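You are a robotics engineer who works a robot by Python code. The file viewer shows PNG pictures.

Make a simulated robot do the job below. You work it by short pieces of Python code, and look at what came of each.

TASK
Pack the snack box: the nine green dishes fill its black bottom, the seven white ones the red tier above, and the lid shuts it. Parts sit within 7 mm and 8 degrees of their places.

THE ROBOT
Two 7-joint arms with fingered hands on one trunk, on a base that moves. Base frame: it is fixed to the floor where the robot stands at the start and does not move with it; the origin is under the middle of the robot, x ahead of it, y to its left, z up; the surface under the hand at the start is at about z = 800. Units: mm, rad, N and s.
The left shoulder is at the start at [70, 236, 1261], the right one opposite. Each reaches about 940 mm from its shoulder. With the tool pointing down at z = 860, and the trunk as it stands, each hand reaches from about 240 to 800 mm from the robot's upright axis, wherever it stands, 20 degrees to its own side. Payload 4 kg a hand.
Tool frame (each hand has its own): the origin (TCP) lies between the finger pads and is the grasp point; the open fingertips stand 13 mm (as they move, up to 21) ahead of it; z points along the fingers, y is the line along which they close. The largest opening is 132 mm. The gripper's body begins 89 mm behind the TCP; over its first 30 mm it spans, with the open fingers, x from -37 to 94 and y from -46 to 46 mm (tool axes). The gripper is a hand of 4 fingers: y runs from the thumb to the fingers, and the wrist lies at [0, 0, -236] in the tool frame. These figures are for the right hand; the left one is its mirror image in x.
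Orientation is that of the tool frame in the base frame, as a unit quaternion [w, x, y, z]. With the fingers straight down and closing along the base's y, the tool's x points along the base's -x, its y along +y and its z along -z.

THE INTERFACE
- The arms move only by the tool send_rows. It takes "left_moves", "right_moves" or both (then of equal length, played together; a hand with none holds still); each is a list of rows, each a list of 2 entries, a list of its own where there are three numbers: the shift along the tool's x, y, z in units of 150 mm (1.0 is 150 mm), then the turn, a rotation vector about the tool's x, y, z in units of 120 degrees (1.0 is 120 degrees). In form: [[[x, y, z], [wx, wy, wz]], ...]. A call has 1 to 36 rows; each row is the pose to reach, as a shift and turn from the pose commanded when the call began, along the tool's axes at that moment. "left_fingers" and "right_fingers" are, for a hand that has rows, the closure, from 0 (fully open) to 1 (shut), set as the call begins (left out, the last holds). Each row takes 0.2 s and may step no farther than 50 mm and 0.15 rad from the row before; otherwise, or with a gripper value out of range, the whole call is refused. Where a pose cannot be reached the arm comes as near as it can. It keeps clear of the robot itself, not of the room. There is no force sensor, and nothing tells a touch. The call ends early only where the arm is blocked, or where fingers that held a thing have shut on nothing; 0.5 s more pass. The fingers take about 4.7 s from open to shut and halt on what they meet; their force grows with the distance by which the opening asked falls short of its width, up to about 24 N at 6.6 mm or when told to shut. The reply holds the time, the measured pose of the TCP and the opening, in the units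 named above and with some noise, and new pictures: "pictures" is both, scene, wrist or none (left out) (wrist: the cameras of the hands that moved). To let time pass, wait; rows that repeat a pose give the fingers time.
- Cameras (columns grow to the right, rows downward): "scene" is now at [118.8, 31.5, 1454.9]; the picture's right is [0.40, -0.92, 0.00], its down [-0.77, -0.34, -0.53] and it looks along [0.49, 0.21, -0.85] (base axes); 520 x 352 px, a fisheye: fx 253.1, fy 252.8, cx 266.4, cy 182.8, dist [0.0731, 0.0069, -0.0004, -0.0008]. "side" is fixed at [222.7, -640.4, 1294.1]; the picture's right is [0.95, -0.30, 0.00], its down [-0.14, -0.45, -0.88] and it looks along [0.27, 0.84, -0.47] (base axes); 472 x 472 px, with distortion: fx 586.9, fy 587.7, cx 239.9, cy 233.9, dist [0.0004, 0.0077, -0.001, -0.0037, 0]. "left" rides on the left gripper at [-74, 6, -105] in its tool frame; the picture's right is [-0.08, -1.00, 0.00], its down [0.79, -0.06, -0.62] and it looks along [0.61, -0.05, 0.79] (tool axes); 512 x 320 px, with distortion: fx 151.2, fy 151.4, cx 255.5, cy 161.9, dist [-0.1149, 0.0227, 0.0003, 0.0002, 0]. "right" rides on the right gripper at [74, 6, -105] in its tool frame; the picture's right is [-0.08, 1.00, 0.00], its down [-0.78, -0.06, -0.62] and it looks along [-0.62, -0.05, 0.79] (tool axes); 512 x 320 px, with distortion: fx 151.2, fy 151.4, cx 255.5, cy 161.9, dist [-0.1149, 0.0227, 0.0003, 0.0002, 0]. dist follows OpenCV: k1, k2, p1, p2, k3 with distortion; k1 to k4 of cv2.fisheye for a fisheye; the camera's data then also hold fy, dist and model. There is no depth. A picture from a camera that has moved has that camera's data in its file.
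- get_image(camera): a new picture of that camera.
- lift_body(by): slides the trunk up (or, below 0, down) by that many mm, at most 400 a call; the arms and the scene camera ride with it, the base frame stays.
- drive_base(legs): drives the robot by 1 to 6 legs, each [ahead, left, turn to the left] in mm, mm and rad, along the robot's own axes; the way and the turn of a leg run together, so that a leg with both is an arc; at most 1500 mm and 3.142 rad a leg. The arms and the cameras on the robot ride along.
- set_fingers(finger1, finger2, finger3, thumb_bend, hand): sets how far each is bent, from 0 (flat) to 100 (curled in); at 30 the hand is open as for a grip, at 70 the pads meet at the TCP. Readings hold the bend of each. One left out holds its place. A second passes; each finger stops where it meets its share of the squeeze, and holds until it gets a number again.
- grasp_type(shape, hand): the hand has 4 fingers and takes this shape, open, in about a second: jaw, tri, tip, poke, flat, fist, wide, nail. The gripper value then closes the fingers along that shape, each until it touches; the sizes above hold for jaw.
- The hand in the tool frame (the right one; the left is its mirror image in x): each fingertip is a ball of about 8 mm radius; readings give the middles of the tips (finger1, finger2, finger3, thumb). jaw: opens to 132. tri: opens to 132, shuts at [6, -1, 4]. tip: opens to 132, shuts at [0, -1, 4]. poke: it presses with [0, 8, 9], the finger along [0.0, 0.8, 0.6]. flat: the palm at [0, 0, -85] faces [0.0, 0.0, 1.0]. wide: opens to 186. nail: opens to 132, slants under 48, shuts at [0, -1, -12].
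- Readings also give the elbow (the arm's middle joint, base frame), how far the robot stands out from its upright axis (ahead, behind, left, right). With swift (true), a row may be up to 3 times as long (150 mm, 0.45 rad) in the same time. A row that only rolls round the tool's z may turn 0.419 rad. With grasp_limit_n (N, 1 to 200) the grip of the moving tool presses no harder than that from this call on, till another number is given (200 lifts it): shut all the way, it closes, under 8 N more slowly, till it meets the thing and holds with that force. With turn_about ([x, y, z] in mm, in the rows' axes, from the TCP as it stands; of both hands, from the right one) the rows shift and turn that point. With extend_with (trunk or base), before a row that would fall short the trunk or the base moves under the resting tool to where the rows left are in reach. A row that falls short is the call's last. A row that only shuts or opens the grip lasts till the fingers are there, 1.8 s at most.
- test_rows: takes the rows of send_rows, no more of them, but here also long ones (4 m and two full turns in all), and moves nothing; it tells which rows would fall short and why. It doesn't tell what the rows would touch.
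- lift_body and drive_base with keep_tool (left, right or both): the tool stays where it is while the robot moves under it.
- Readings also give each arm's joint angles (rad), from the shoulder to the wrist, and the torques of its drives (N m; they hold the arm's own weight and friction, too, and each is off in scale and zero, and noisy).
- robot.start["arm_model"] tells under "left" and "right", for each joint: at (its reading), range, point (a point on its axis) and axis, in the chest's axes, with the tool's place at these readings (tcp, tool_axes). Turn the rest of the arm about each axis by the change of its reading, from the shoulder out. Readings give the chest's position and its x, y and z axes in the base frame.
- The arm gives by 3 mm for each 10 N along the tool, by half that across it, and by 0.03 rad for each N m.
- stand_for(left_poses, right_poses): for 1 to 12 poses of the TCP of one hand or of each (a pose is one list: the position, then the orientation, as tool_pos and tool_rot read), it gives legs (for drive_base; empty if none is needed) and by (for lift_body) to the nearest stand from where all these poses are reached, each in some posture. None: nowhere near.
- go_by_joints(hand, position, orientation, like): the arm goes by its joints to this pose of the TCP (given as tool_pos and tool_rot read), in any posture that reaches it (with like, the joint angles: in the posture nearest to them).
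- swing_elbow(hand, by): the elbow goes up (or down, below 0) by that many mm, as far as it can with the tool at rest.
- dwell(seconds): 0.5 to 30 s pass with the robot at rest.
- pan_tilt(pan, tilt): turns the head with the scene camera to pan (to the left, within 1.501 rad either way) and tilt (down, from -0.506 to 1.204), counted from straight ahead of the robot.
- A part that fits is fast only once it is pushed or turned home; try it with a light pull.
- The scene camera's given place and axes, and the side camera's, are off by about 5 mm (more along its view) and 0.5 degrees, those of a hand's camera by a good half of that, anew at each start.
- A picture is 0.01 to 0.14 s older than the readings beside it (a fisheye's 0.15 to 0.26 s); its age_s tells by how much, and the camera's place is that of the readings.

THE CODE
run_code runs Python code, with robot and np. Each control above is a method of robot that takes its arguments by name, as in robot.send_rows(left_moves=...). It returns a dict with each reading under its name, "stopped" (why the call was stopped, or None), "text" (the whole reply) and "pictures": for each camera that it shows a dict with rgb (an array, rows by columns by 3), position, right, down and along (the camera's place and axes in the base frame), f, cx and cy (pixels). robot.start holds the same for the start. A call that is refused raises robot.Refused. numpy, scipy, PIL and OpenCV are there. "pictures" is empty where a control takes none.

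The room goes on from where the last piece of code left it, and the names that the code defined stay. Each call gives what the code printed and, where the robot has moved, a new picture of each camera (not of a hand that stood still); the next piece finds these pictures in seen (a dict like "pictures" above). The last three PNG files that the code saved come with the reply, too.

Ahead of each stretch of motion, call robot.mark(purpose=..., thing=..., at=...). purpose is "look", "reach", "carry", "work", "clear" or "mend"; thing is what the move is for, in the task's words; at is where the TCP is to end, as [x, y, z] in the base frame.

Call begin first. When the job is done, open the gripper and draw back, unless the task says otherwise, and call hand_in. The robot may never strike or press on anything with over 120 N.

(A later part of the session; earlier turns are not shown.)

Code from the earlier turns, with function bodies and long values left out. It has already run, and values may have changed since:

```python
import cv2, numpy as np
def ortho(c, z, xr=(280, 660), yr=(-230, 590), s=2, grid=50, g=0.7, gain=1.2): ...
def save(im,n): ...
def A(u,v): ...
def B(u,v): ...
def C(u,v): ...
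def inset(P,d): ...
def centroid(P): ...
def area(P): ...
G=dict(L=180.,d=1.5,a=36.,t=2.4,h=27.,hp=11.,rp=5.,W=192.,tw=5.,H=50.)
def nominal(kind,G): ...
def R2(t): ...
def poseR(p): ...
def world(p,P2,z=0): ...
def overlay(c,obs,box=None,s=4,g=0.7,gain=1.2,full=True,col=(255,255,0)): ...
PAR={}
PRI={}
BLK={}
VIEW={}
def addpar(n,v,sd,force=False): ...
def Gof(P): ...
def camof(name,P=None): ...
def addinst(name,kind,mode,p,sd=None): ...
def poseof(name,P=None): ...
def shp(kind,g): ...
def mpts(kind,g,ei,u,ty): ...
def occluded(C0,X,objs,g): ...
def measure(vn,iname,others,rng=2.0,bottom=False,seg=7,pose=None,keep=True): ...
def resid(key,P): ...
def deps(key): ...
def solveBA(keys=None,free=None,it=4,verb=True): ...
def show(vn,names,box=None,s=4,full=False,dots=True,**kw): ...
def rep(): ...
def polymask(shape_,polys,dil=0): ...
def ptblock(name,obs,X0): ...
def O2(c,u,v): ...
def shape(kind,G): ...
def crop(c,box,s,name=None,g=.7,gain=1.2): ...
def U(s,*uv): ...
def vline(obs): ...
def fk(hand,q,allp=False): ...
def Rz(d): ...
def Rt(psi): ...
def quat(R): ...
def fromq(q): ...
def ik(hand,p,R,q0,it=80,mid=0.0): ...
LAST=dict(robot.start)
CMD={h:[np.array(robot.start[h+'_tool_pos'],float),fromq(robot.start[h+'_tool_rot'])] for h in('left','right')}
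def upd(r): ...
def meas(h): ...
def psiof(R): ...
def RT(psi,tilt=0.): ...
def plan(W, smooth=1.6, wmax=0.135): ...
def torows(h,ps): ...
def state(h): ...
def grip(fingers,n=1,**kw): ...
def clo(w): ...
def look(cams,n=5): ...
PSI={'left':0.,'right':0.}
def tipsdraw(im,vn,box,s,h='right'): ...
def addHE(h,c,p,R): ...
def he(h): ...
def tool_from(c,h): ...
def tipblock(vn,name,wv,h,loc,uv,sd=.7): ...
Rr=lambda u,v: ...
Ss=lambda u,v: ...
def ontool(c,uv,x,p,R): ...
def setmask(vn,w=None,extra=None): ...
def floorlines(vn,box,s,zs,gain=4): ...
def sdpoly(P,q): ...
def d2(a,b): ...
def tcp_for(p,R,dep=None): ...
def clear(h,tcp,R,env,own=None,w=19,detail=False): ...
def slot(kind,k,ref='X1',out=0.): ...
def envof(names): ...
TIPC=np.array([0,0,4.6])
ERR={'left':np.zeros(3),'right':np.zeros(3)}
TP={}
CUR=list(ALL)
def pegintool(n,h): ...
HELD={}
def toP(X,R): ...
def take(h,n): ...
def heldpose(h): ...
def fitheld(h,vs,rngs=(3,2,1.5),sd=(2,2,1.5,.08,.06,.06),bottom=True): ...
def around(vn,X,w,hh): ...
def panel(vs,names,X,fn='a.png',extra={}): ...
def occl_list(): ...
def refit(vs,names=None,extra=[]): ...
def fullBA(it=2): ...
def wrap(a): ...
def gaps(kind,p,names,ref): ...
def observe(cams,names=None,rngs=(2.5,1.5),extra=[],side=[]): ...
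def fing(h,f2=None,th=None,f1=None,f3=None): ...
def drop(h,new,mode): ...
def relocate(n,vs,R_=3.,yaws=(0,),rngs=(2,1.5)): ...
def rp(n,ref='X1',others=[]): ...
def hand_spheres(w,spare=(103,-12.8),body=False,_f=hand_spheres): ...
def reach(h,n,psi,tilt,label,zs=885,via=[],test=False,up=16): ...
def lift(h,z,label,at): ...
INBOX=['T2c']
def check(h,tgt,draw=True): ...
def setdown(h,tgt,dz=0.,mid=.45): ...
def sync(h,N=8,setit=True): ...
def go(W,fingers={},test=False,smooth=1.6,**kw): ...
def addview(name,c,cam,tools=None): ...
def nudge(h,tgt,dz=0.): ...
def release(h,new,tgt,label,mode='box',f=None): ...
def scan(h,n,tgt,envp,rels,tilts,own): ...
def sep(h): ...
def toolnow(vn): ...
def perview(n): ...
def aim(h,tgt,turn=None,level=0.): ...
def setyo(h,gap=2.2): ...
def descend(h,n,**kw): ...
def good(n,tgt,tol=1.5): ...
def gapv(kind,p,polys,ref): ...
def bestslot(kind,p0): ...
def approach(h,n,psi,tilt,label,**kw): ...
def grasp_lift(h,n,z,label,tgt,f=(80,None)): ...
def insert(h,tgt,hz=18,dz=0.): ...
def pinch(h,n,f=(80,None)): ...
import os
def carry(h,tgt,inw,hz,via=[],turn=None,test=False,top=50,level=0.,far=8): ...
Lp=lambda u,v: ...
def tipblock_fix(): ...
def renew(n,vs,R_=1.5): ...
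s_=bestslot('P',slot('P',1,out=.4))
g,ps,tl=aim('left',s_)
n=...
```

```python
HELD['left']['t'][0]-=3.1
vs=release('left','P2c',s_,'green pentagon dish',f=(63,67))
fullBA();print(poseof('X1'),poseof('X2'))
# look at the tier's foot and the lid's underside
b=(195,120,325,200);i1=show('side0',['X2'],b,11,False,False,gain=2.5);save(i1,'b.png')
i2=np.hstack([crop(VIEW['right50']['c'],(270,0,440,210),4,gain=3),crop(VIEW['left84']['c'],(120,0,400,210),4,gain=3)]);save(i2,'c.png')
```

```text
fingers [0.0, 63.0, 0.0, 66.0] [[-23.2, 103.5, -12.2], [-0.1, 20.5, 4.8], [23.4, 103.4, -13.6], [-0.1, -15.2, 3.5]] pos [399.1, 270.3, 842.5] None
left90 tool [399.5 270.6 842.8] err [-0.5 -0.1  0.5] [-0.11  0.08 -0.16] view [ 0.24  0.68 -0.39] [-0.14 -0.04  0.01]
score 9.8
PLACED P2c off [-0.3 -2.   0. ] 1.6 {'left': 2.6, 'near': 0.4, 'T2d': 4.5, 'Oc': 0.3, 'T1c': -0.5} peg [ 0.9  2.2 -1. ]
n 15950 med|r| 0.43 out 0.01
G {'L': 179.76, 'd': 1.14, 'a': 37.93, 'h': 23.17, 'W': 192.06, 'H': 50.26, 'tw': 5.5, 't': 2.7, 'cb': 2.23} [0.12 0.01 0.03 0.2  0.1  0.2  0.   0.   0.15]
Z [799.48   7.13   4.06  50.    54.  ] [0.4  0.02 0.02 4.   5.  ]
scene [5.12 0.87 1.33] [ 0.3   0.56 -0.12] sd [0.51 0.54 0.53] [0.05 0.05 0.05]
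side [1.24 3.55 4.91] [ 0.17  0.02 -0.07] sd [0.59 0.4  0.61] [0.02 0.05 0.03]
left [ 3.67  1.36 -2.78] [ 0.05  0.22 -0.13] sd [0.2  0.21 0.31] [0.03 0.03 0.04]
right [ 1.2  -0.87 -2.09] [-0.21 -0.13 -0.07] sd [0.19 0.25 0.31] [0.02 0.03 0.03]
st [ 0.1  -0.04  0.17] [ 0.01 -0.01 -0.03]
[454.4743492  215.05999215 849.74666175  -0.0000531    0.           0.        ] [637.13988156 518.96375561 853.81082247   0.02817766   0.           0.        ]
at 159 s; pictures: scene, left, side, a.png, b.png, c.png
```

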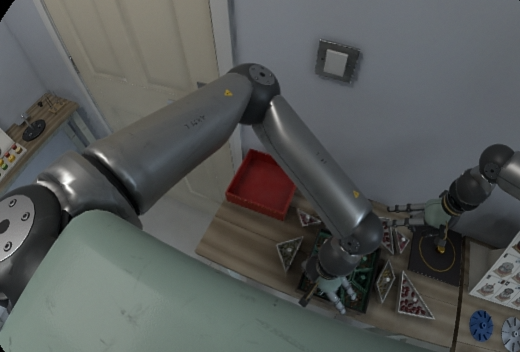

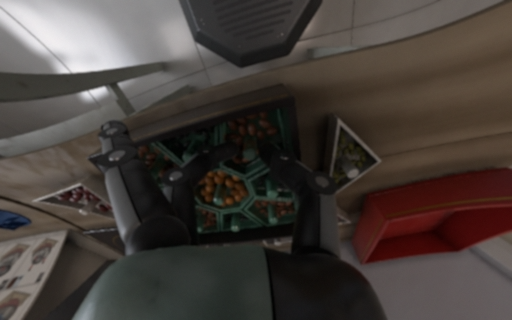

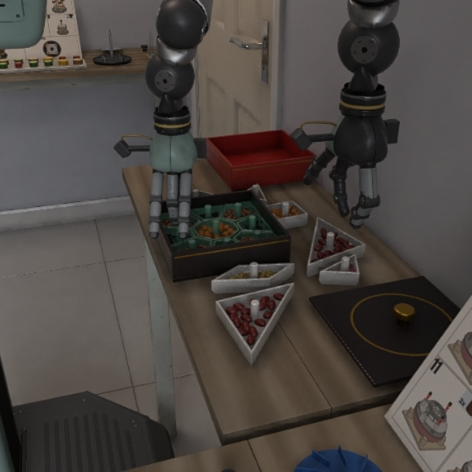

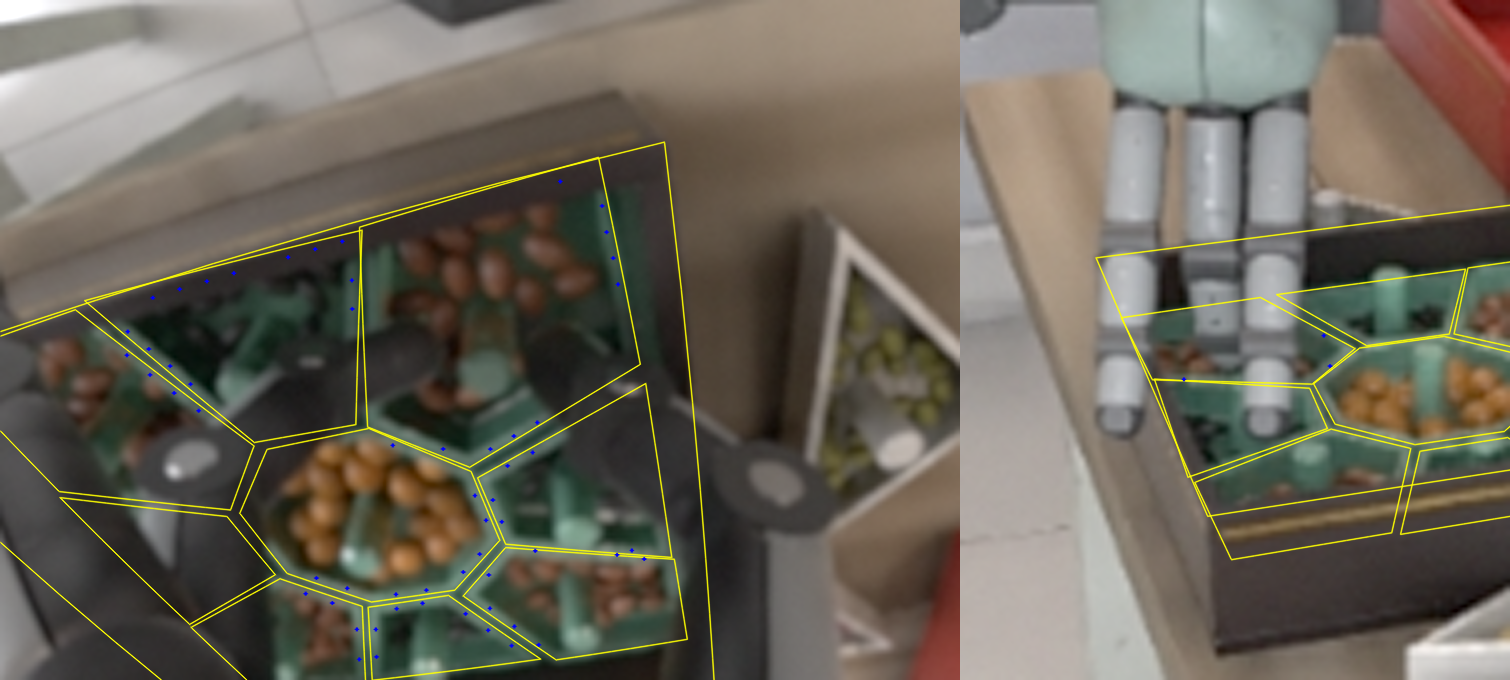

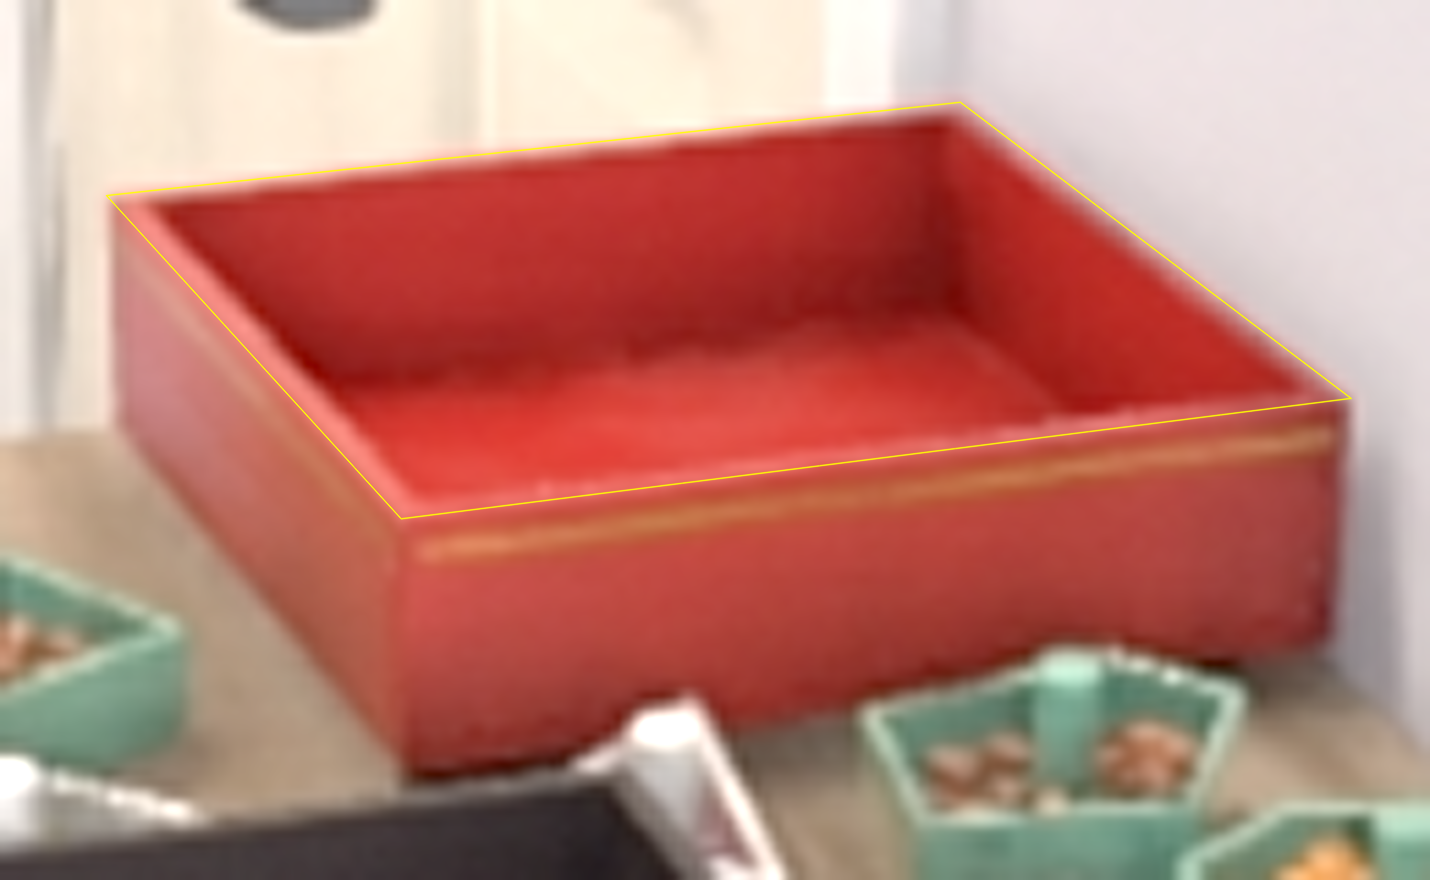

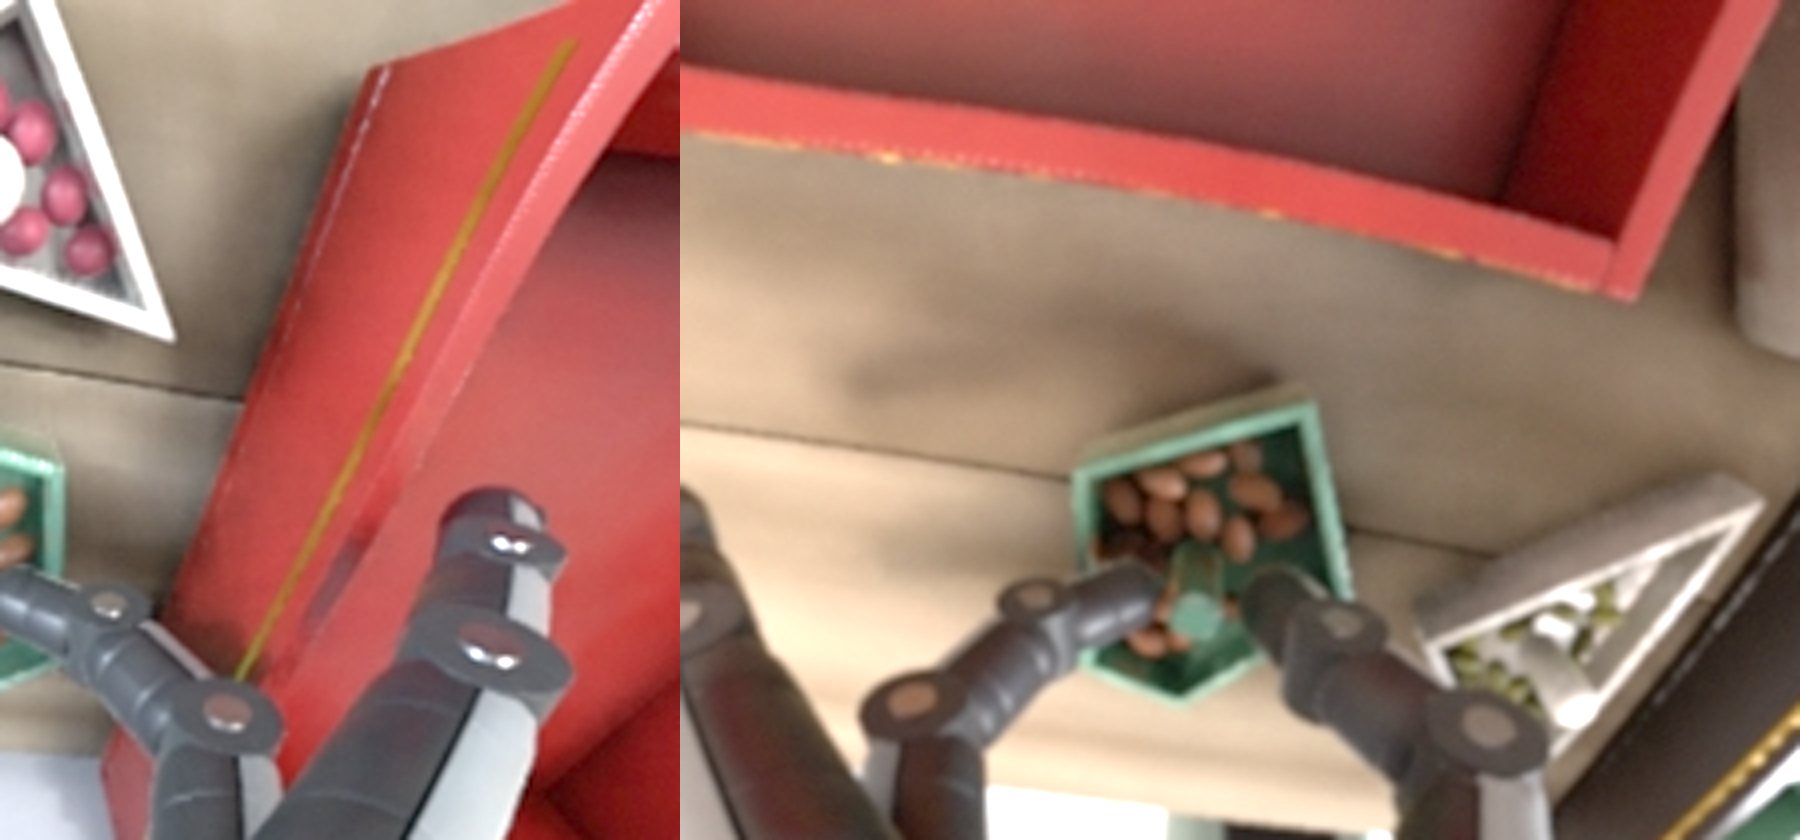

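```python
for v in vs: BLK.pop((v,'P2c'),None)
PAR['o:P2c'][:]=[400,269.3,np.pi/2];PRI['o:P2c'][0][:]=PAR['o:P2c']
PAR['Z'][3]=G['H'];PAR['Z'][4]=G['H']+PAR['Z'][1];PRI['Z'][0][3:]=PAR['Z'][3:];PRI['Z'][1][3:]=1.5
def wslot(name,k,ref='X1'):
    h=G['L']/2;q=h/2
    V={'Ba':[(0,0),(h,-h),(h,h)],'Bb':[(0,0),(h,h),(-h,h)],'M':[(-h,-h),(0,-h),(-h,0)],'R':[(-h,h),(-h,0),(-q,-q),(-q,q)],'Si':[(0,0),(-q,q),(-q,-q)],'Q':[(0,0),(-q,-q),(0,-h),(q,-q)],'Sw':[(q,-q),(0,-h),(h,-h)]}[name]
    V=np.array(V,float);Nn=nominal(name[0],G);a=Nn-Nn.mean(0);b=V-V.mean(0)
    th=np.arctan2((a[:,0]*b[:,1]-a[:,1]*b[:,0]).sum(),(a*b).sum());assert np.abs(a@R2(th).T-b).max()<1e-6
    B_=poseof(ref);t=B_[3]+k*np.pi/2
    return np.r_[B_[:2]+R2(t)@V.mean(0),PAR['Z'][0]+PAR['Z'][4]+G['h'],t+th,0,0]
WN=['Ba','Bb','M','R','Si','Q','Sw'];tow=poseof('X1')+[0,0,G['H'],0,0,0]
fullw={n:(n[0],wslot(n,0)) for n in WN};fullw['X']=('X',tow)
WH=['B1','B2','M','R','S1','S2','Q'];envp=envof(WH);envp['X']=('X',tow)
TIPC[1]=0;DEP=3.7
TL=(-25,-15,-8,0,8,15,25);RL=np.arange(0,360,5);PC={};QC={}
for n in WN:
    p=fullw[n][1];PC[n]=np.array([[clear('right',tcp_for(p,RT(np.degrees(p[3])+r,t)),RT(np.degrees(p[3])+r,t),fullw,n,w=18)[0] for t in TL] for r in RL])
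for n in WH:
    p=poseof(n)
    for h in('left','right'): QC[n,h]=np.array([[clear(h,tcp_for(p,RT(np.degrees(p[3])+r,t)),RT(np.degrees(p[3])+r,t),envp,n,w=20)[0] for t in TL] for r in RL])
def rngs_(m):
    out=[];i=0
    while i<72:
        if m[i]:
            j=i
            while j+1<72 and m[j+1]: j+=1
            out.append('%d-%d'%(RL[i],RL[j]));i=j
        i+=1
    return ' '.join(out)
for n in WN: print('place',n,np.degrees(fullw[n][1][3]).round(),'tilt0:',rngs_(PC[n][:,3]>1.5),'| any:',rngs_(PC[n].max(1)>1.5),PC[n].max(0))
for n in WH: print('pick',n,poseof(n)[:2].round(),np.degrees(poseof(n)[3]).round(),'tilt0:',rngs_(QC[n,'right'][:,3]>4),'| any:',rngs_(QC[n,'right'].max(1)>4))
```

```text
place Ba -0.0 tilt0: 0-0 25-25 155-155 180-180 195-205 335-345 | any: 0-0 10-60 120-170 180-180 190-210 220-220 320-320 330-350 [7.7 7.  5.5 3.9 5.5 7.  7.7]
place Bb 90.0 tilt0: 0-0 25-25 155-155 180-180 195-205 335-345 | any: 0-0 10-60 120-170 180-180 190-210 220-220 320-320 330-350 [7.7 7.  5.5 3.9 5.5 7.  7.7]
place M 45.0 tilt0: 270-270 | any: 185-185 255-285 355-355 [1.6 2.1 2.7 2.9 2.7 2.1 1.6]
place R -90.0 tilt0: 65-110 250-260 275-295 | any: 65-120 250-260 270-300 [ 8.   9.1 11.  12.6 13.  13.2 11.6]
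place Si 180.0 tilt0: 0-0 25-25 155-155 180-180 240-300 | any: 0-0 10-40 140-170 180-180 190-200 240-300 340-350 [1.7 1.6 2.2 2.1 2.8 2.8 2.8]
place Q -90.0 tilt0: 0-0 25-25 50-130 155-155 180-180 205-205 230-310 335-335 | any: 0-0 10-170 180-180 190-350 [8.4 8.9 9.3 9.4 9.3 8.9 8.4]
place Sw -90.0 tilt0: 0-5 185-185 355-355 | any: 0-10 170-195 345-355 [4.  4.  4.  3.7 3.6 4.2 4.3]
pick B1 [443. -19.] -40.0 tilt0: 0-355 | any: 0-355
pick B2 [626. 129.] 151.0 tilt0: 0-80 160-230 340-355 | any: 0-90 155-235 320-355
pick M [456. 369.] -94.0 tilt0: 0-65 125-195 355-355 | any: 0-80 110-200 350-355
pick R [474.  75.] 166.0 tilt0: 70-105 280-320 | any: 50-120 275-330
pick S1 [614.  50.] 113.0 tilt0: 0-260 320-355 | any: 0-265 315-355
pick S2 [572. 354.] -8.0 tilt0: 5-100 205-310 | any: 0-100 195-330 340-355
pick Q [599. 263.] -40.0 tilt0: 0-50 215-265 | any: 0-65 210-280 340-355
at 159 s; pictures: none, as the robot has not moved
```

```python
for i,r in enumerate(RL):
    if 175<=r<=205: print(r,PC['M'][i],QC['M','left'][i])
o=poseof('M');envn=envof(CUR)
for rel in (260,265,270,275,280):
    R=RT(np.degrees(o[3])+rel);print(rel,clear('left',tcp_for(o,R),R,envn,'M',w=20))
for k in range(4):
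    print('layout',k)
    for n,sl,rel in [('M','M',270),('R','R',90),('Q','Q',245),('S2','Si',270),('S1','Sw',0),('B1','Ba',340),('B1','Bb',340),('B2','Ba',342),('B2','Bb',342)]:
        t=wslot(sl,k);a=np.degrees(poseof(n)[3]);print('  ',n,sl,t[:2].round(),'pick psi',round(wrap(a+rel)),'turn',round(wrap(np.degrees(t[3])-a)))
```

```text
175 [ 0.2 -0.8 -1.6 -2.5 -3.5 -4.4 -5.8] [-3.4 11.5 21.8 33.5 43.6 44.8 44.9]
180 [-0.   1.2  0.2 -0.9 -2.2 -3.3 -5.1] [-7.   8.  18.  28.6 36.8 39.7 43.8]
185 [-5.3 -0.3  2.3  0.9 -0.5 -1.8 -3.8] [-9.3  4.1 13.5 23.5 27.9 30.5 34.7]
190 [-10.   -6.7  -3.4   0.3  -0.8  -1.8  -3.5] [-13.    0.1   9.   16.2  18.9  21.5  25.7]
195 [-4.9 -6.  -4.  -0.8 -1.7 -2.6 -4. ] [-13.   -3.8   4.7   7.5  10.1  12.7  16.9]
200 [-5.8 -0.9 -1.1 -1.7 -2.5 -3.3 -4.5] [-12.5  -7.2  -2.9  -0.8   1.8   4.3   8.4]
205 [-5.6 -1.6 -2.  -2.5 -3.1 -3.8 -4.8] [ -8.5 -11.7 -10.7  -8.7  -6.2  -3.7   0.2]
260 (-0.1, 'P2c', 2)
265 (4.6, 'T2d', 3)
270 (8.5, 'T2d', 3)
275 (11.9, 'X1', 0)
280 (7.3, 'T2d', 2)
layout 0
   M M [395. 155.] pick psi 176 turn 139
   R R [387. 238.] pick psi -104 turn 104
   Q Q [454. 170.] pick psi -155 turn -50
   S2 Si [425. 215.] pick psi -98 turn -172
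   S1 Sw [499. 140.] pick psi 113 turn 157
   B1 Ba [514. 215.] pick psi -60 turn 40
   B1 Bb [454. 275.] pick psi -60 turn 130
   B2 Ba [514. 215.] pick psi 133 turn -151
   B2 Bb [454. 275.] pick psi 133 turn -61
layout 1
   M M [514. 155.] pick psi 176 turn -131
   R R [432. 148.] pick psi -104 turn -166
   Q Q [499. 215.] pick psi -155 turn 40
   S2 Si [454. 185.] pick psi -98 turn -82
   S1 Sw [529. 260.] pick psi 113 turn -113
   B1 Ba [454. 275.] pick psi -60 turn 130
   B1 Bb [395. 215.] pick psi -60 turn -140
   B2 Ba [454. 275.] pick psi 133 turn -61
   B2 Bb [395. 215.] pick psi 133 turn 29
layout 2
   M M [514. 275.] pick psi 176 turn -41
   R R [522. 193.] pick psi -104 turn -76
   Q Q [454. 260.] pick psi -155 turn 130
   S2 Si [484. 215.] pick psi -98 turn 8
   S1 Sw [410. 290.] pick psi 113 turn -23
   B1 Ba [395. 215.] pick psi -60 turn -140
   B1 Bb [454. 155.] pick psi -60 turn -50
   B2 Ba [395. 215.] pick psi 133 turn 29
   B2 Bb [454. 155.] pick psi 133 turn 119
layout 3
   M M [395. 275.] pick psi 176 turn 49
   R R [477. 282.] pick psi -104 turn 14
   Q Q [410. 215.] pick psi -155 turn -140
   S2 Si [454. 245.] pick psi -98 turn 98
   S1 Sw [380. 170.] pick psi 113 turn 67
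   B1 Ba [454. 155.] pick psi -60 turn -50
   B1 Bb [514. 215.] pick psi -60 turn 40
   B2 Ba [454. 155.] pick psi 133 turn 119
   B2 Bb [514. 215.] pick psi 133 turn -151
at 159 s; pictures: none, as the robot has not moved
```

```python
def tiergrips(o,dep=14):
    hw=G['W']/2-G['tw']/2;ps=np.degrees(o[3]);Rr_=poseR(o)
    return {'right':(o[:3]+Rr_@[0,-hw,-dep+4.6],ps),'left':(o[:3]+Rr_@[0,hw,-dep+4.6],ps+180)}
gr=tiergrips(poseof('X2'));tw_=poseof('X1')+[0,0,G['H'],0,0,0];gt=tiergrips(tw_);print(gr,gt)
c=CMD['left'][0]
go({'left':[(c+[0,0,18],PSI['left'],0,9),(np.r_[c[:2],882],PSI['left'],0,20),([440,335,905],168,0,30)]})
robot.mark(purpose='reach',thing='red tier',at=gr['right'][0].round(1).tolist())
W={h:[(gr[h][0]+[-8,0,50],gr[h][1],0,30),(gr[h][0]+[0,0,34],gr[h][1],0,12)] for h in gr}
go({h:W[h]+[(gr[h][0],gr[h][1],0,20),(gr[h][0]+[-5,0,65],gr[h][1],0,35),(gt[h][0]+[0,0,18],gt[h][1],0,45),(gt[h][0],gt[h][1],0,20)] for h in gr},test=True)
```

```text
{'right': (array([639.767966  , 425.72005986, 844.41082247]), np.float64(1.6144608102958065)), 'left': (array([634.51179712, 612.20745137, 844.41082247]), np.float64(181.6144608102958))} {'right': (array([454.46939637, 121.77926745, 890.60956614]), np.float64(-0.00304217096159175)), 'left': (array([454.47930202, 308.34071685, 890.60956614]), np.float64(179.99695782903842))}
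left t 160.8 pos [439.5 333.7 905.7] err [-0.5 -1.3  0.7] rot err [-0.22  0.14 -0.17] grip 107.0 q [ 1.59  0.16 -1.96  2.11 -1.22 -0.18  1.7 ] stopped None
29 rows every row is in reach
at 161 s; pictures: scene, left, side
```

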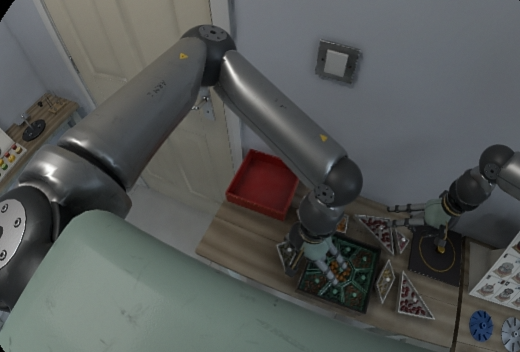

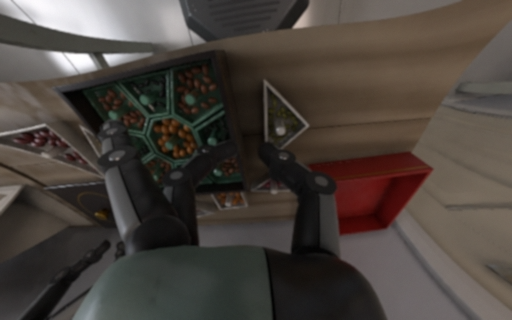

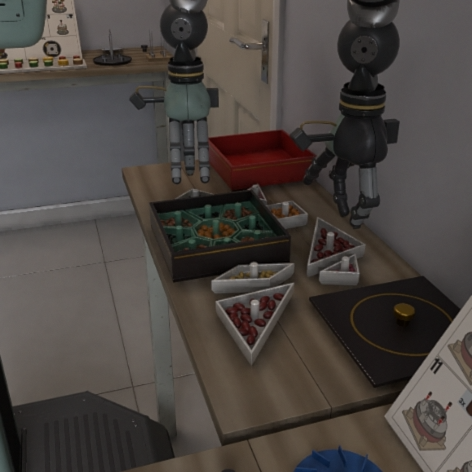

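```python
vs=observe(['left','side','scene'],side=INBOX)
NOM={'T2':('T',1),'P4':('P',2),'T4':('T',3),'T3':('T',0),'P3':('P',3),'Oc':('O',0),'P1':('P',0),'T1':('T',2),'P2':('P',1)}
def audit(vs,nomf):
    for n in INBOX:
        o=poseof(n);t=nomf(n);m=n+'@a';addinst(m,n[0],'free',o,[3,3,3,.06,.06,.06])
        for v in vs: measure(v,m,[k for k in CUR if k!=n],1.5)
        solveBA([(v,m) for v in vs],['o:'+m],it=3,verb=False);f=poseof(m)
        print(n,'off',(o-t)[:2].round(1),round(wrap(np.degrees(o[3]-t[3])),1),'| free fit',(f-t)[:3].round(1),np.degrees(f[4:]).round(1),[len(BLK[(v,m)]['u']) if (v,m) in BLK else 0 for v in vs])
audit(vs,lambda n:slot(*NOM[n[:2]]))
save(np.hstack([show(vs[1],INBOX,(140,180,300,290),6,gain=2,dots=False),show(vs[0],[],(50,40,270,205),4,gain=2.2)]),'a.png')
```

```text
left91 tool [439.6 334.  905.3] err [-0.4 -1.   0.3] [-0.3   0.13 -0.17] view [ 0.24  0.75 -0.32] [-0.06 -0.03 -0.01]
T2d off [ 2.2 -0.1] 0.3 | free fit [ 1.7 -0.4  0.3] [1.8 1.4] [6, 3, 1]
P4c off [-0.4 -0.4] 1.1 | free fit [-1.2 -0.6  0.7] [-0.5  1.3] [9, 4, 5]
T4c off [-0.1 -1.4] 0.7 | free fit [-0.1 -1.7  0.8] [-0.4 -2. ] [3, 0, 5]
T3c off [-0.1 -1.7] 0.7 | free fit [ 0.7 -1.7 -0.4] [1.1 0.1] [0, 3, 2]
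P3c off [-0.2 -1.7] -0.2 | free fit [ 0.5 -2.   0.2] [ 2.3 -1.6] [3, 3, 4]
Oc off [-0.3  1. ] -0.2 | free fit [-0.3  1.8  0.2] [1. 1.] [13, 10, 2]
P1c off [1.5 1.1] 1.2 | free fit [1.3 1.3 0.1] [-0.4 -0.8] [0, 3, 0]
T1c off [-0.8 -0.6] -2.3 | free fit [-0.4 -1.2 -0.2] [2.2 1.3] [11, 4, 3]
P2c off [-0.8  0.4] 0.5 | free fit [-0.5 -0.  -0.9] [ 0.  -0.3] [12, 4, 2]
at 161 s; pictures: a.png
```

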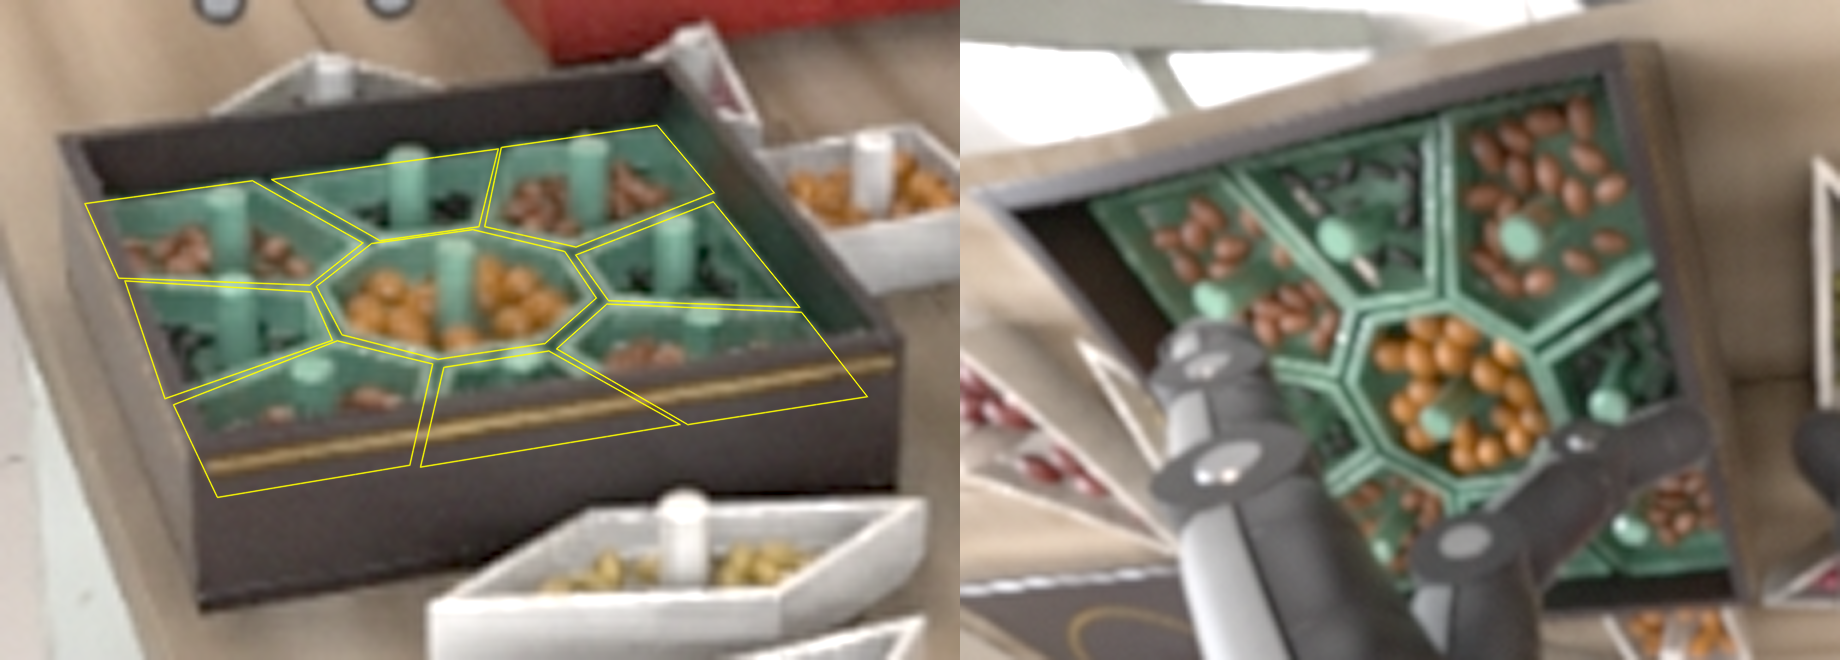

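```python
import inspect
robot.mark(purpose='reach',thing='red tier',at=[float(x) for x in gr['right'][0]])
for h in ('left','right'):
    r=upd(robot.grasp_type(shape='jaw',hand=h))
r=go(W,{'left':clo(30),'right':clo(30)},grasp_limit_n=200)
print(r['text'])
```

```text
right t 167.0 pos [639.9 424.7 876.6] err [ 0.1 -1.  -1.8] rot err [-0.12  0.23 -0.12] grip 29.6 q [ 1.47 -0.22 -1.94  1.   -1.22  0.1   1.23] stopped None
left t 167.0 pos [635.5 611.7 879.5] err [ 1.  -0.5  1.1] rot err [-0.12  0.23 -0.01] grip 30.1 q [ 1.64  0.76 -2.12  1.65 -1.06  0.01  0.91] stopped None
clock: 167.0
left_tool_pos: [635.5, 611.7, 879.5]
left_tool_rot: [0.001, 1.0, 0.014, -0.002]
left_grip_width: 30.1
left_shape: jaw
left_bend: [61.0, 61.0, 61.0, 61.0]
left_fingertips: [[-22.9, 23.0, 4.8], [-0.5, 21.9, 4.7], [23.2, 22.9, 4.9], [-0.5, -25.2, 3.7]]
left_joint angles: [1.635, 0.763, -2.121, 1.648, -1.065, 0.01, 0.908]
left_joint torques: [17.7, -1.28, 7.36, 0.11, -0.18, 0.06, 0.01]
left_elbow: [446.6, 778.7, 1330.4]
right_tool_pos: [639.9, 424.7, 876.6]
right_tool_rot: [-0.002, -0.013, 1.0, -0.001]
right_grip_width: 29.6
right_shape: jaw
right_bend: [61.0, 61.0, 61.0, 61.0]
right_fingertips: [[23.1, 22.9, 4.8], [-0.1, 23.4, 4.7], [-22.7, 22.6, 5.5], [0.4, -23.4, 3.4]]
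right_joint angles: [1.471, -0.215, -1.943, 1.004, -1.222, 0.099, 1.225]
right_joint torques: [20.84, -1.78, 6.38, -0.83, 0.0, 0.16, 0.16]
right_elbow: [506.9, 189.6, 1287.9]
left joints allow a turn about the tool's z of: [4.014, -2.094]
right joints allow a turn about the tool's z of: [1.92, -4.712]
trunk travel left (down, up): [-805.0, 135.0]
robot x, y, heading: [103.1, 322.6, -0.001]
stands out: [584.0, 288.0, 542.0, 302.0]
chest position: [111.9, 325.2, 1330.4]
chest axes: [[1.0, -0.0042, -0.0041], [0.0042, 1.0, -0.0017], [0.0041, 0.0017, 1.0]]
head pan, tilt: [0.415, 1.004]
at 167 s; pictures: scene, right, left, side
```

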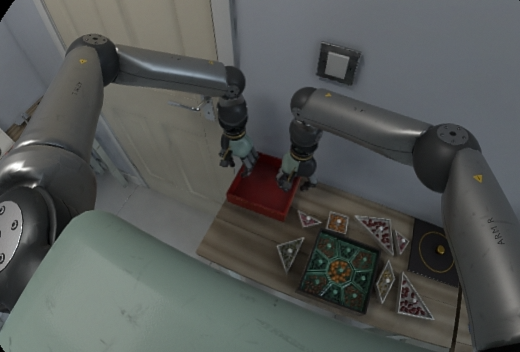

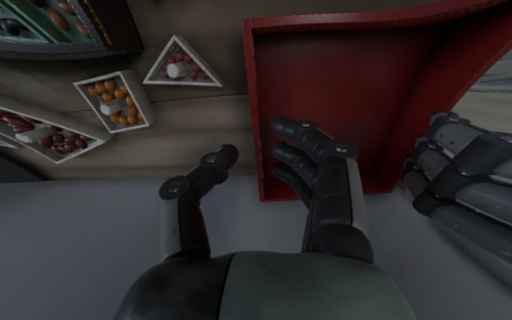

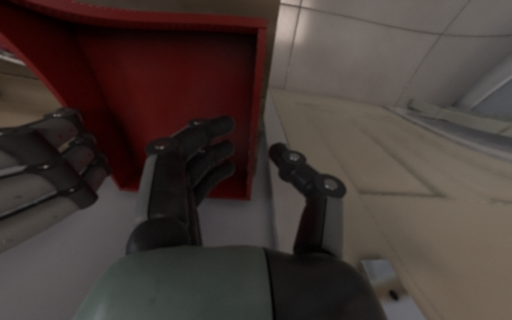

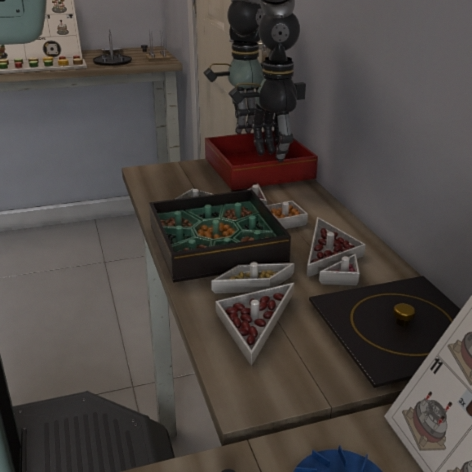

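```python
print(poseof('X2').round(3))
vs=observe(['right','left'],['X2','X1','S2','Q','B2'],rngs=(4,2.5,1.5))
print(poseof('X2').round(3),np.degrees(poseof('X2')[3]))
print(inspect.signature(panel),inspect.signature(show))
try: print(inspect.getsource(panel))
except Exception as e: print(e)
```

```text
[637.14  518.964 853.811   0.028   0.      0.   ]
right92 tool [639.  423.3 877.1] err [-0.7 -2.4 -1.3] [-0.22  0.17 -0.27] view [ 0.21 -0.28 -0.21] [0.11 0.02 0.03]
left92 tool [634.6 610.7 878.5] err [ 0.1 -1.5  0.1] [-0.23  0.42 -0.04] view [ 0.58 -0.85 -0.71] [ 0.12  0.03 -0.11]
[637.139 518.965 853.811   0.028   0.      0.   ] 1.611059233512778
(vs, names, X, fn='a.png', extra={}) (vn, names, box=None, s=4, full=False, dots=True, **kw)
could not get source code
at 167 s; pictures: none, as the robot has not moved
```

```python
a=show(vs[0],['X2','S2','Q'],s=2);b=show(vs[1],['X2'],s=2)
print(type(a))
try:
    save(np.vstack([a,b]),'a.png')
except Exception as e: print(e)
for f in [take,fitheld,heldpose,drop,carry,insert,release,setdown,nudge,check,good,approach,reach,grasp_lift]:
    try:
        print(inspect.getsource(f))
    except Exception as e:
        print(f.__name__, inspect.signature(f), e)
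```

```text
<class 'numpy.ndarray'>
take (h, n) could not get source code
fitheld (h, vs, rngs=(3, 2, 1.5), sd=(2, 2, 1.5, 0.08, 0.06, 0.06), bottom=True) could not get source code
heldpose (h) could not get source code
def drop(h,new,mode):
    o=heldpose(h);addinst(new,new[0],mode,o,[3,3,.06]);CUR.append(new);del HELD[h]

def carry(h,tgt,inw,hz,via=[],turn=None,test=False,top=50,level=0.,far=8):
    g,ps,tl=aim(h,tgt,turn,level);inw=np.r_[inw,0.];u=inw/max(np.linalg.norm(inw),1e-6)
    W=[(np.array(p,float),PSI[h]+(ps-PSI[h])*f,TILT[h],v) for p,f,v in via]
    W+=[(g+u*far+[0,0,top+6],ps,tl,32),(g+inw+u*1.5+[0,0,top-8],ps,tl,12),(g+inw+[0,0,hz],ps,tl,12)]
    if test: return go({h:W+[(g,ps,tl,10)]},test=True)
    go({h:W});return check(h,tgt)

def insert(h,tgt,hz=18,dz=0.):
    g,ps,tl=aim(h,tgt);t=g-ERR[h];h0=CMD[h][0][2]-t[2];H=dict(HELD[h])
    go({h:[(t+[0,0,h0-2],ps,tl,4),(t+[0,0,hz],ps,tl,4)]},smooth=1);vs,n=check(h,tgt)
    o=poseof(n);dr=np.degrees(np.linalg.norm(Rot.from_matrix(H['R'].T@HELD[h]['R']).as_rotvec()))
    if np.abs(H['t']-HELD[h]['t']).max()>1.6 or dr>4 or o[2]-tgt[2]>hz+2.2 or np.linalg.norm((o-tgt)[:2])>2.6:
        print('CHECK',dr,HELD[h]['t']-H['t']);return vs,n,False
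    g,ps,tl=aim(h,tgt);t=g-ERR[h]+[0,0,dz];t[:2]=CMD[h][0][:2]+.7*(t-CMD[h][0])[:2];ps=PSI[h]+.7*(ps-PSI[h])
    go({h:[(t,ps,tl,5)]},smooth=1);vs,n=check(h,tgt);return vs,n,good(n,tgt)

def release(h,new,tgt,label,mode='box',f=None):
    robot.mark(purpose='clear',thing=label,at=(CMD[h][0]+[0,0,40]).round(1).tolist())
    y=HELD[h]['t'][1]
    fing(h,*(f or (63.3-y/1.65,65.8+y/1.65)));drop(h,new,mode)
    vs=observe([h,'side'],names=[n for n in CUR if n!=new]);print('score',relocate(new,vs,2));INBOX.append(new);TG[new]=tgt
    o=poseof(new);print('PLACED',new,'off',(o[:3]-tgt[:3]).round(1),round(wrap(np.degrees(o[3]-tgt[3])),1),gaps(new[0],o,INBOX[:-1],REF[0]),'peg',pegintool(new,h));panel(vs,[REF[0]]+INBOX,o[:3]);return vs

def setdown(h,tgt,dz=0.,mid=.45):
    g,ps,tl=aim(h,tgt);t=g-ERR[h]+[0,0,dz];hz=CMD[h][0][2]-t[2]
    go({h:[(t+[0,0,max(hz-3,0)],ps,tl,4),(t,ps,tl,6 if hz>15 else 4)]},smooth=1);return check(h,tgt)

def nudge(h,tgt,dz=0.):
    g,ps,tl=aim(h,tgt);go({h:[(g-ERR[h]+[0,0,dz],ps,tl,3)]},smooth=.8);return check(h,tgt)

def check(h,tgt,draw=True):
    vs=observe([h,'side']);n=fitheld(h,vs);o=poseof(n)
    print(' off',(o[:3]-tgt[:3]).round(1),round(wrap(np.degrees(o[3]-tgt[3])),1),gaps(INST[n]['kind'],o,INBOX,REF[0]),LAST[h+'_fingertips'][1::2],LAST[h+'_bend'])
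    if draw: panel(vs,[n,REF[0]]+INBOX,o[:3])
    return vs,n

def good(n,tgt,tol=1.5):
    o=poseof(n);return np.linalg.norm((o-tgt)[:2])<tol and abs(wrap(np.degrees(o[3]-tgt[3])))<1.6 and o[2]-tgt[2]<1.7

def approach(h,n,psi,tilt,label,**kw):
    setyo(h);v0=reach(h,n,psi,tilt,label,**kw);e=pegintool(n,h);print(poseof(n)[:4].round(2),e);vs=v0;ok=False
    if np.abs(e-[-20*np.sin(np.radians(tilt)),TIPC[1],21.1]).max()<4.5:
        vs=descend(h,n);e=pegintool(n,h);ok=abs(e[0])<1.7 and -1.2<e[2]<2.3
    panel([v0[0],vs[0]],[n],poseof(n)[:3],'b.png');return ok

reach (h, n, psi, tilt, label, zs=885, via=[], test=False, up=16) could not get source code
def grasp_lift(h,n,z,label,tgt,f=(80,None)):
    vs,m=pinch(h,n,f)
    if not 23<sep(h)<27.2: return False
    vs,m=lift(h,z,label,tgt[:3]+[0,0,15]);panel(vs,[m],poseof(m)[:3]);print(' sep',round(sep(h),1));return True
at 167 s; pictures: a.png
```

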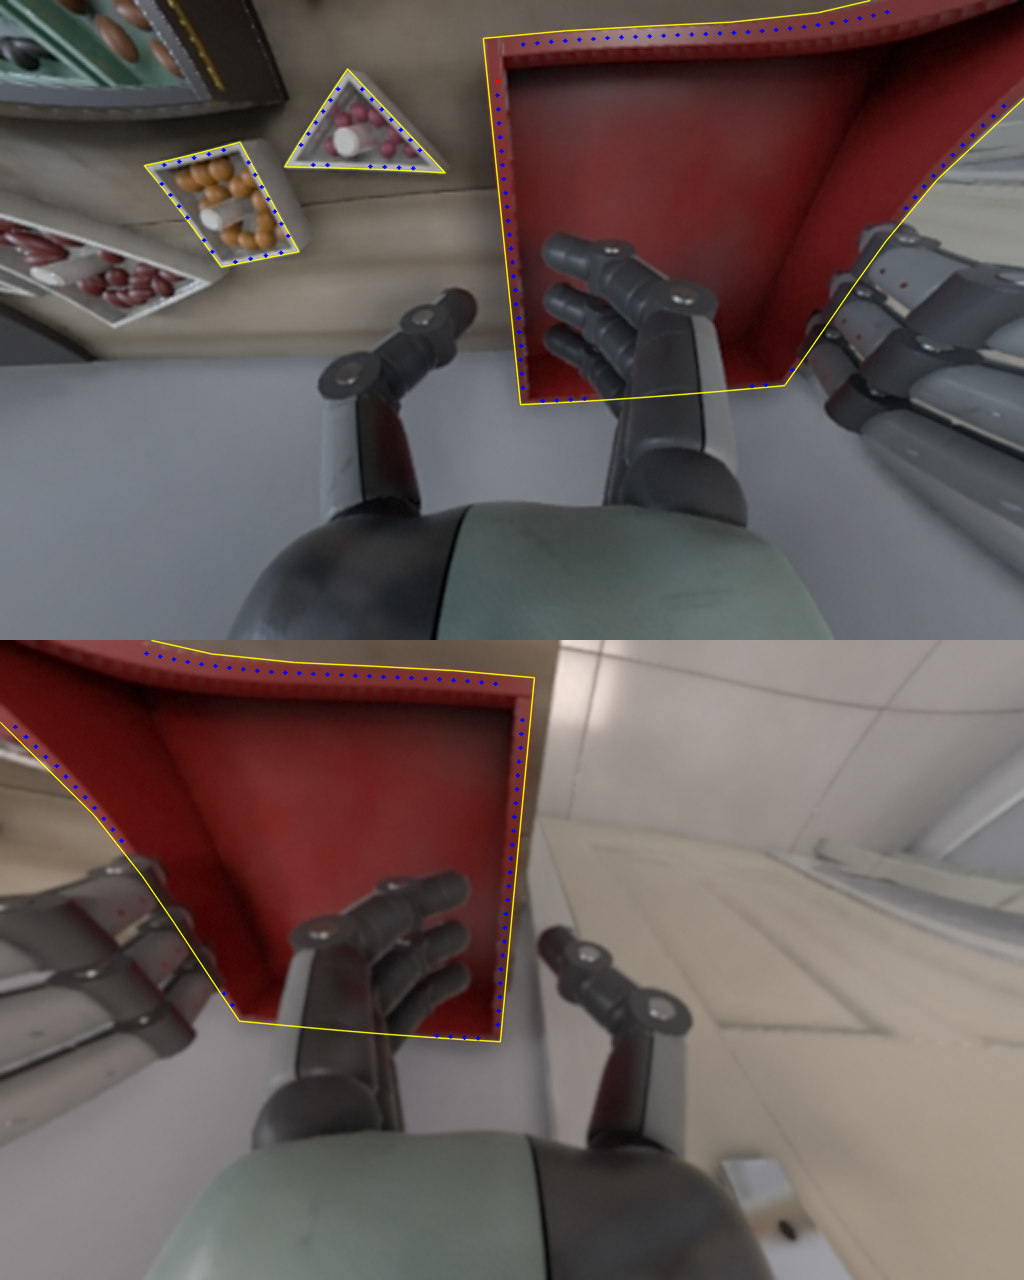

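```python
gr=tiergrips(poseof('X2'))
Wd={h:[(gr[h][0]+RT(gr[h][1],0)[:,1]*1.0-0.8*ERR[h],gr[h][1],0,9)] for h in gr}
go(Wd,smooth=1)
vs=observe(['right','left'],['X2','X1','S2','Q','B2'])
for h in gr: print(h,TP[h][0].round(1) if isinstance(TP[h],(list,tuple)) else TP[h],gr[h][0].round(1))
```

```text
right t 168.5 pos [640.  427.9 845.9] err [-0.3 -0.7  0.5] rot err [-0.12  0.23 -0.12] grip 29.6 q [ 1.41 -0.26 -1.98  0.9  -1.18  0.1   1.18] stopped None
left t 168.5 pos [634.6 613.  843.7] err [ 0.1  0.6 -0.6] rot err [-0.12  0.23 -0.01] grip 30.1 q [ 1.56  0.74 -2.13  1.59 -1.01 -0.01  0.88] stopped None
right93 tool [640.  427.1 845. ] err [-0.3 -1.5 -0.4] [-0.21  0.23 -0.23] view [ 0.56 -0.49  0.67] [ 0.03 -0.02  0.01]
left93 tool [634.3 610.9 845.1] err [-0.2 -1.5  0.7] [-0.28  0.35 -0.03] view [-0.07 -1.12 -0.78] [ 0.12 -0.12 -0.06]
right [640.  427.1 845. ] [639.8 425.7 844.4]
left [634.3 610.9 845.1] [634.5 612.2 844.4]
at 168 s; pictures: scene, right, left, side
```

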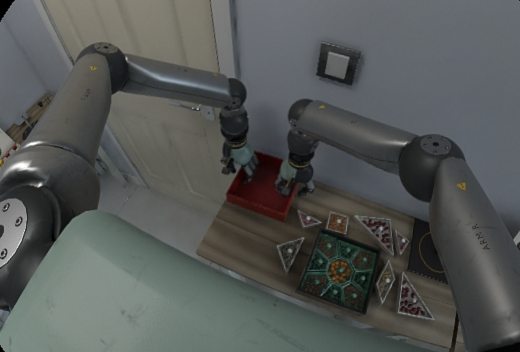

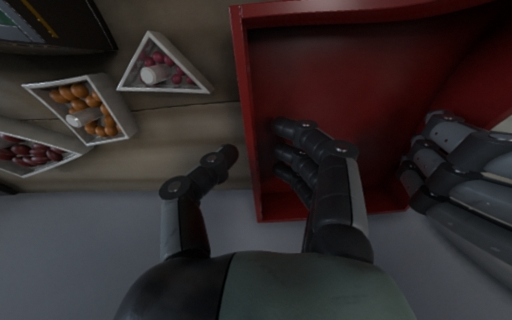

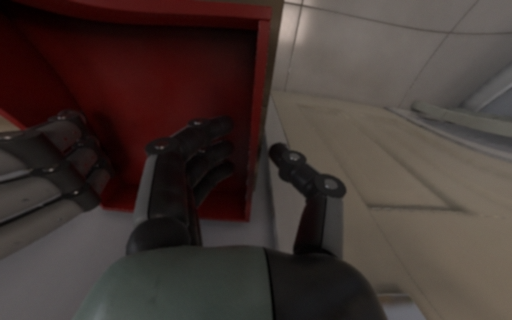

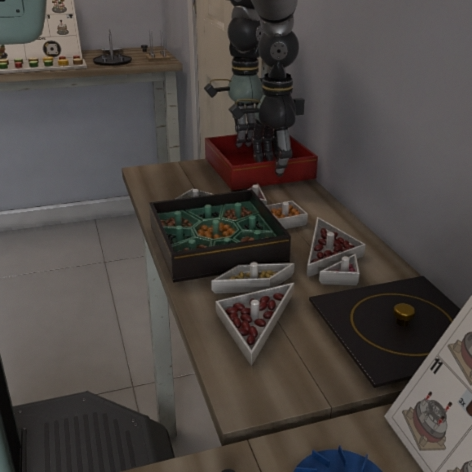

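```python
r=grip({'left':1.0,'right':1.0})
for h in gr: print(h,LAST[h+'_grip_width'],LAST[h+'_bend'],LAST[h+'_fingertips'],LAST[h+'_tool_pos'],LAST[h+'_joint torques'])
```

```text
left t 170.8 pos [634.  611.2 845.3] err [-0.5 -1.2  1. ] rot err [-0.23  0.23 -0.01] grip 1.9 q [ 1.56  0.74 -2.13  1.59 -1.01 -0.01  0.88] stopped None
 tips [[-22.6, 6.7, 5.3], [-1.0, 7.1, 4.7], [23.5, 7.1, 4.8], [-0.6, -11.6, 3.4]] [70.0, 70.0, 71.0, 69.0]
right t 170.8 pos [641.6 427.4 843.5] err [ 1.3 -1.2 -1.9] rot err [-0.    0.23 -0.24] grip 3.0 q [ 1.41 -0.26 -1.98  0.9  -1.18  0.1   1.18] stopped None
 tips [[23.2, 6.1, 5.5], [0.0, 6.9, 5.1], [-22.6, 6.7, 5.5], [0.5, -11.4, 2.7]] [71.0, 71.0, 71.0, 68.0]
right 3.0 [71.0, 71.0, 71.0, 68.0] [[23.2, 6.1, 5.5], [0.0, 6.9, 5.1], [-22.6, 6.7, 5.5], [0.5, -11.4, 2.7]] [641.6, 427.4, 843.5] [20.65, -2.51, 5.75, -0.59, -0.18, 0.11, 0.14]
left 1.9 [70.0, 70.0, 71.0, 69.0] [[-22.6, 6.7, 5.3], [-1.0, 7.1, 4.7], [23.5, 7.1, 4.8], [-0.6, -11.6, 3.4]] [634.0, 611.2, 845.3] [18.55, 0.33, 7.28, 0.29, -0.14, 0.06, -0.08]
at 171 s; pictures: scene, right, left, side
```

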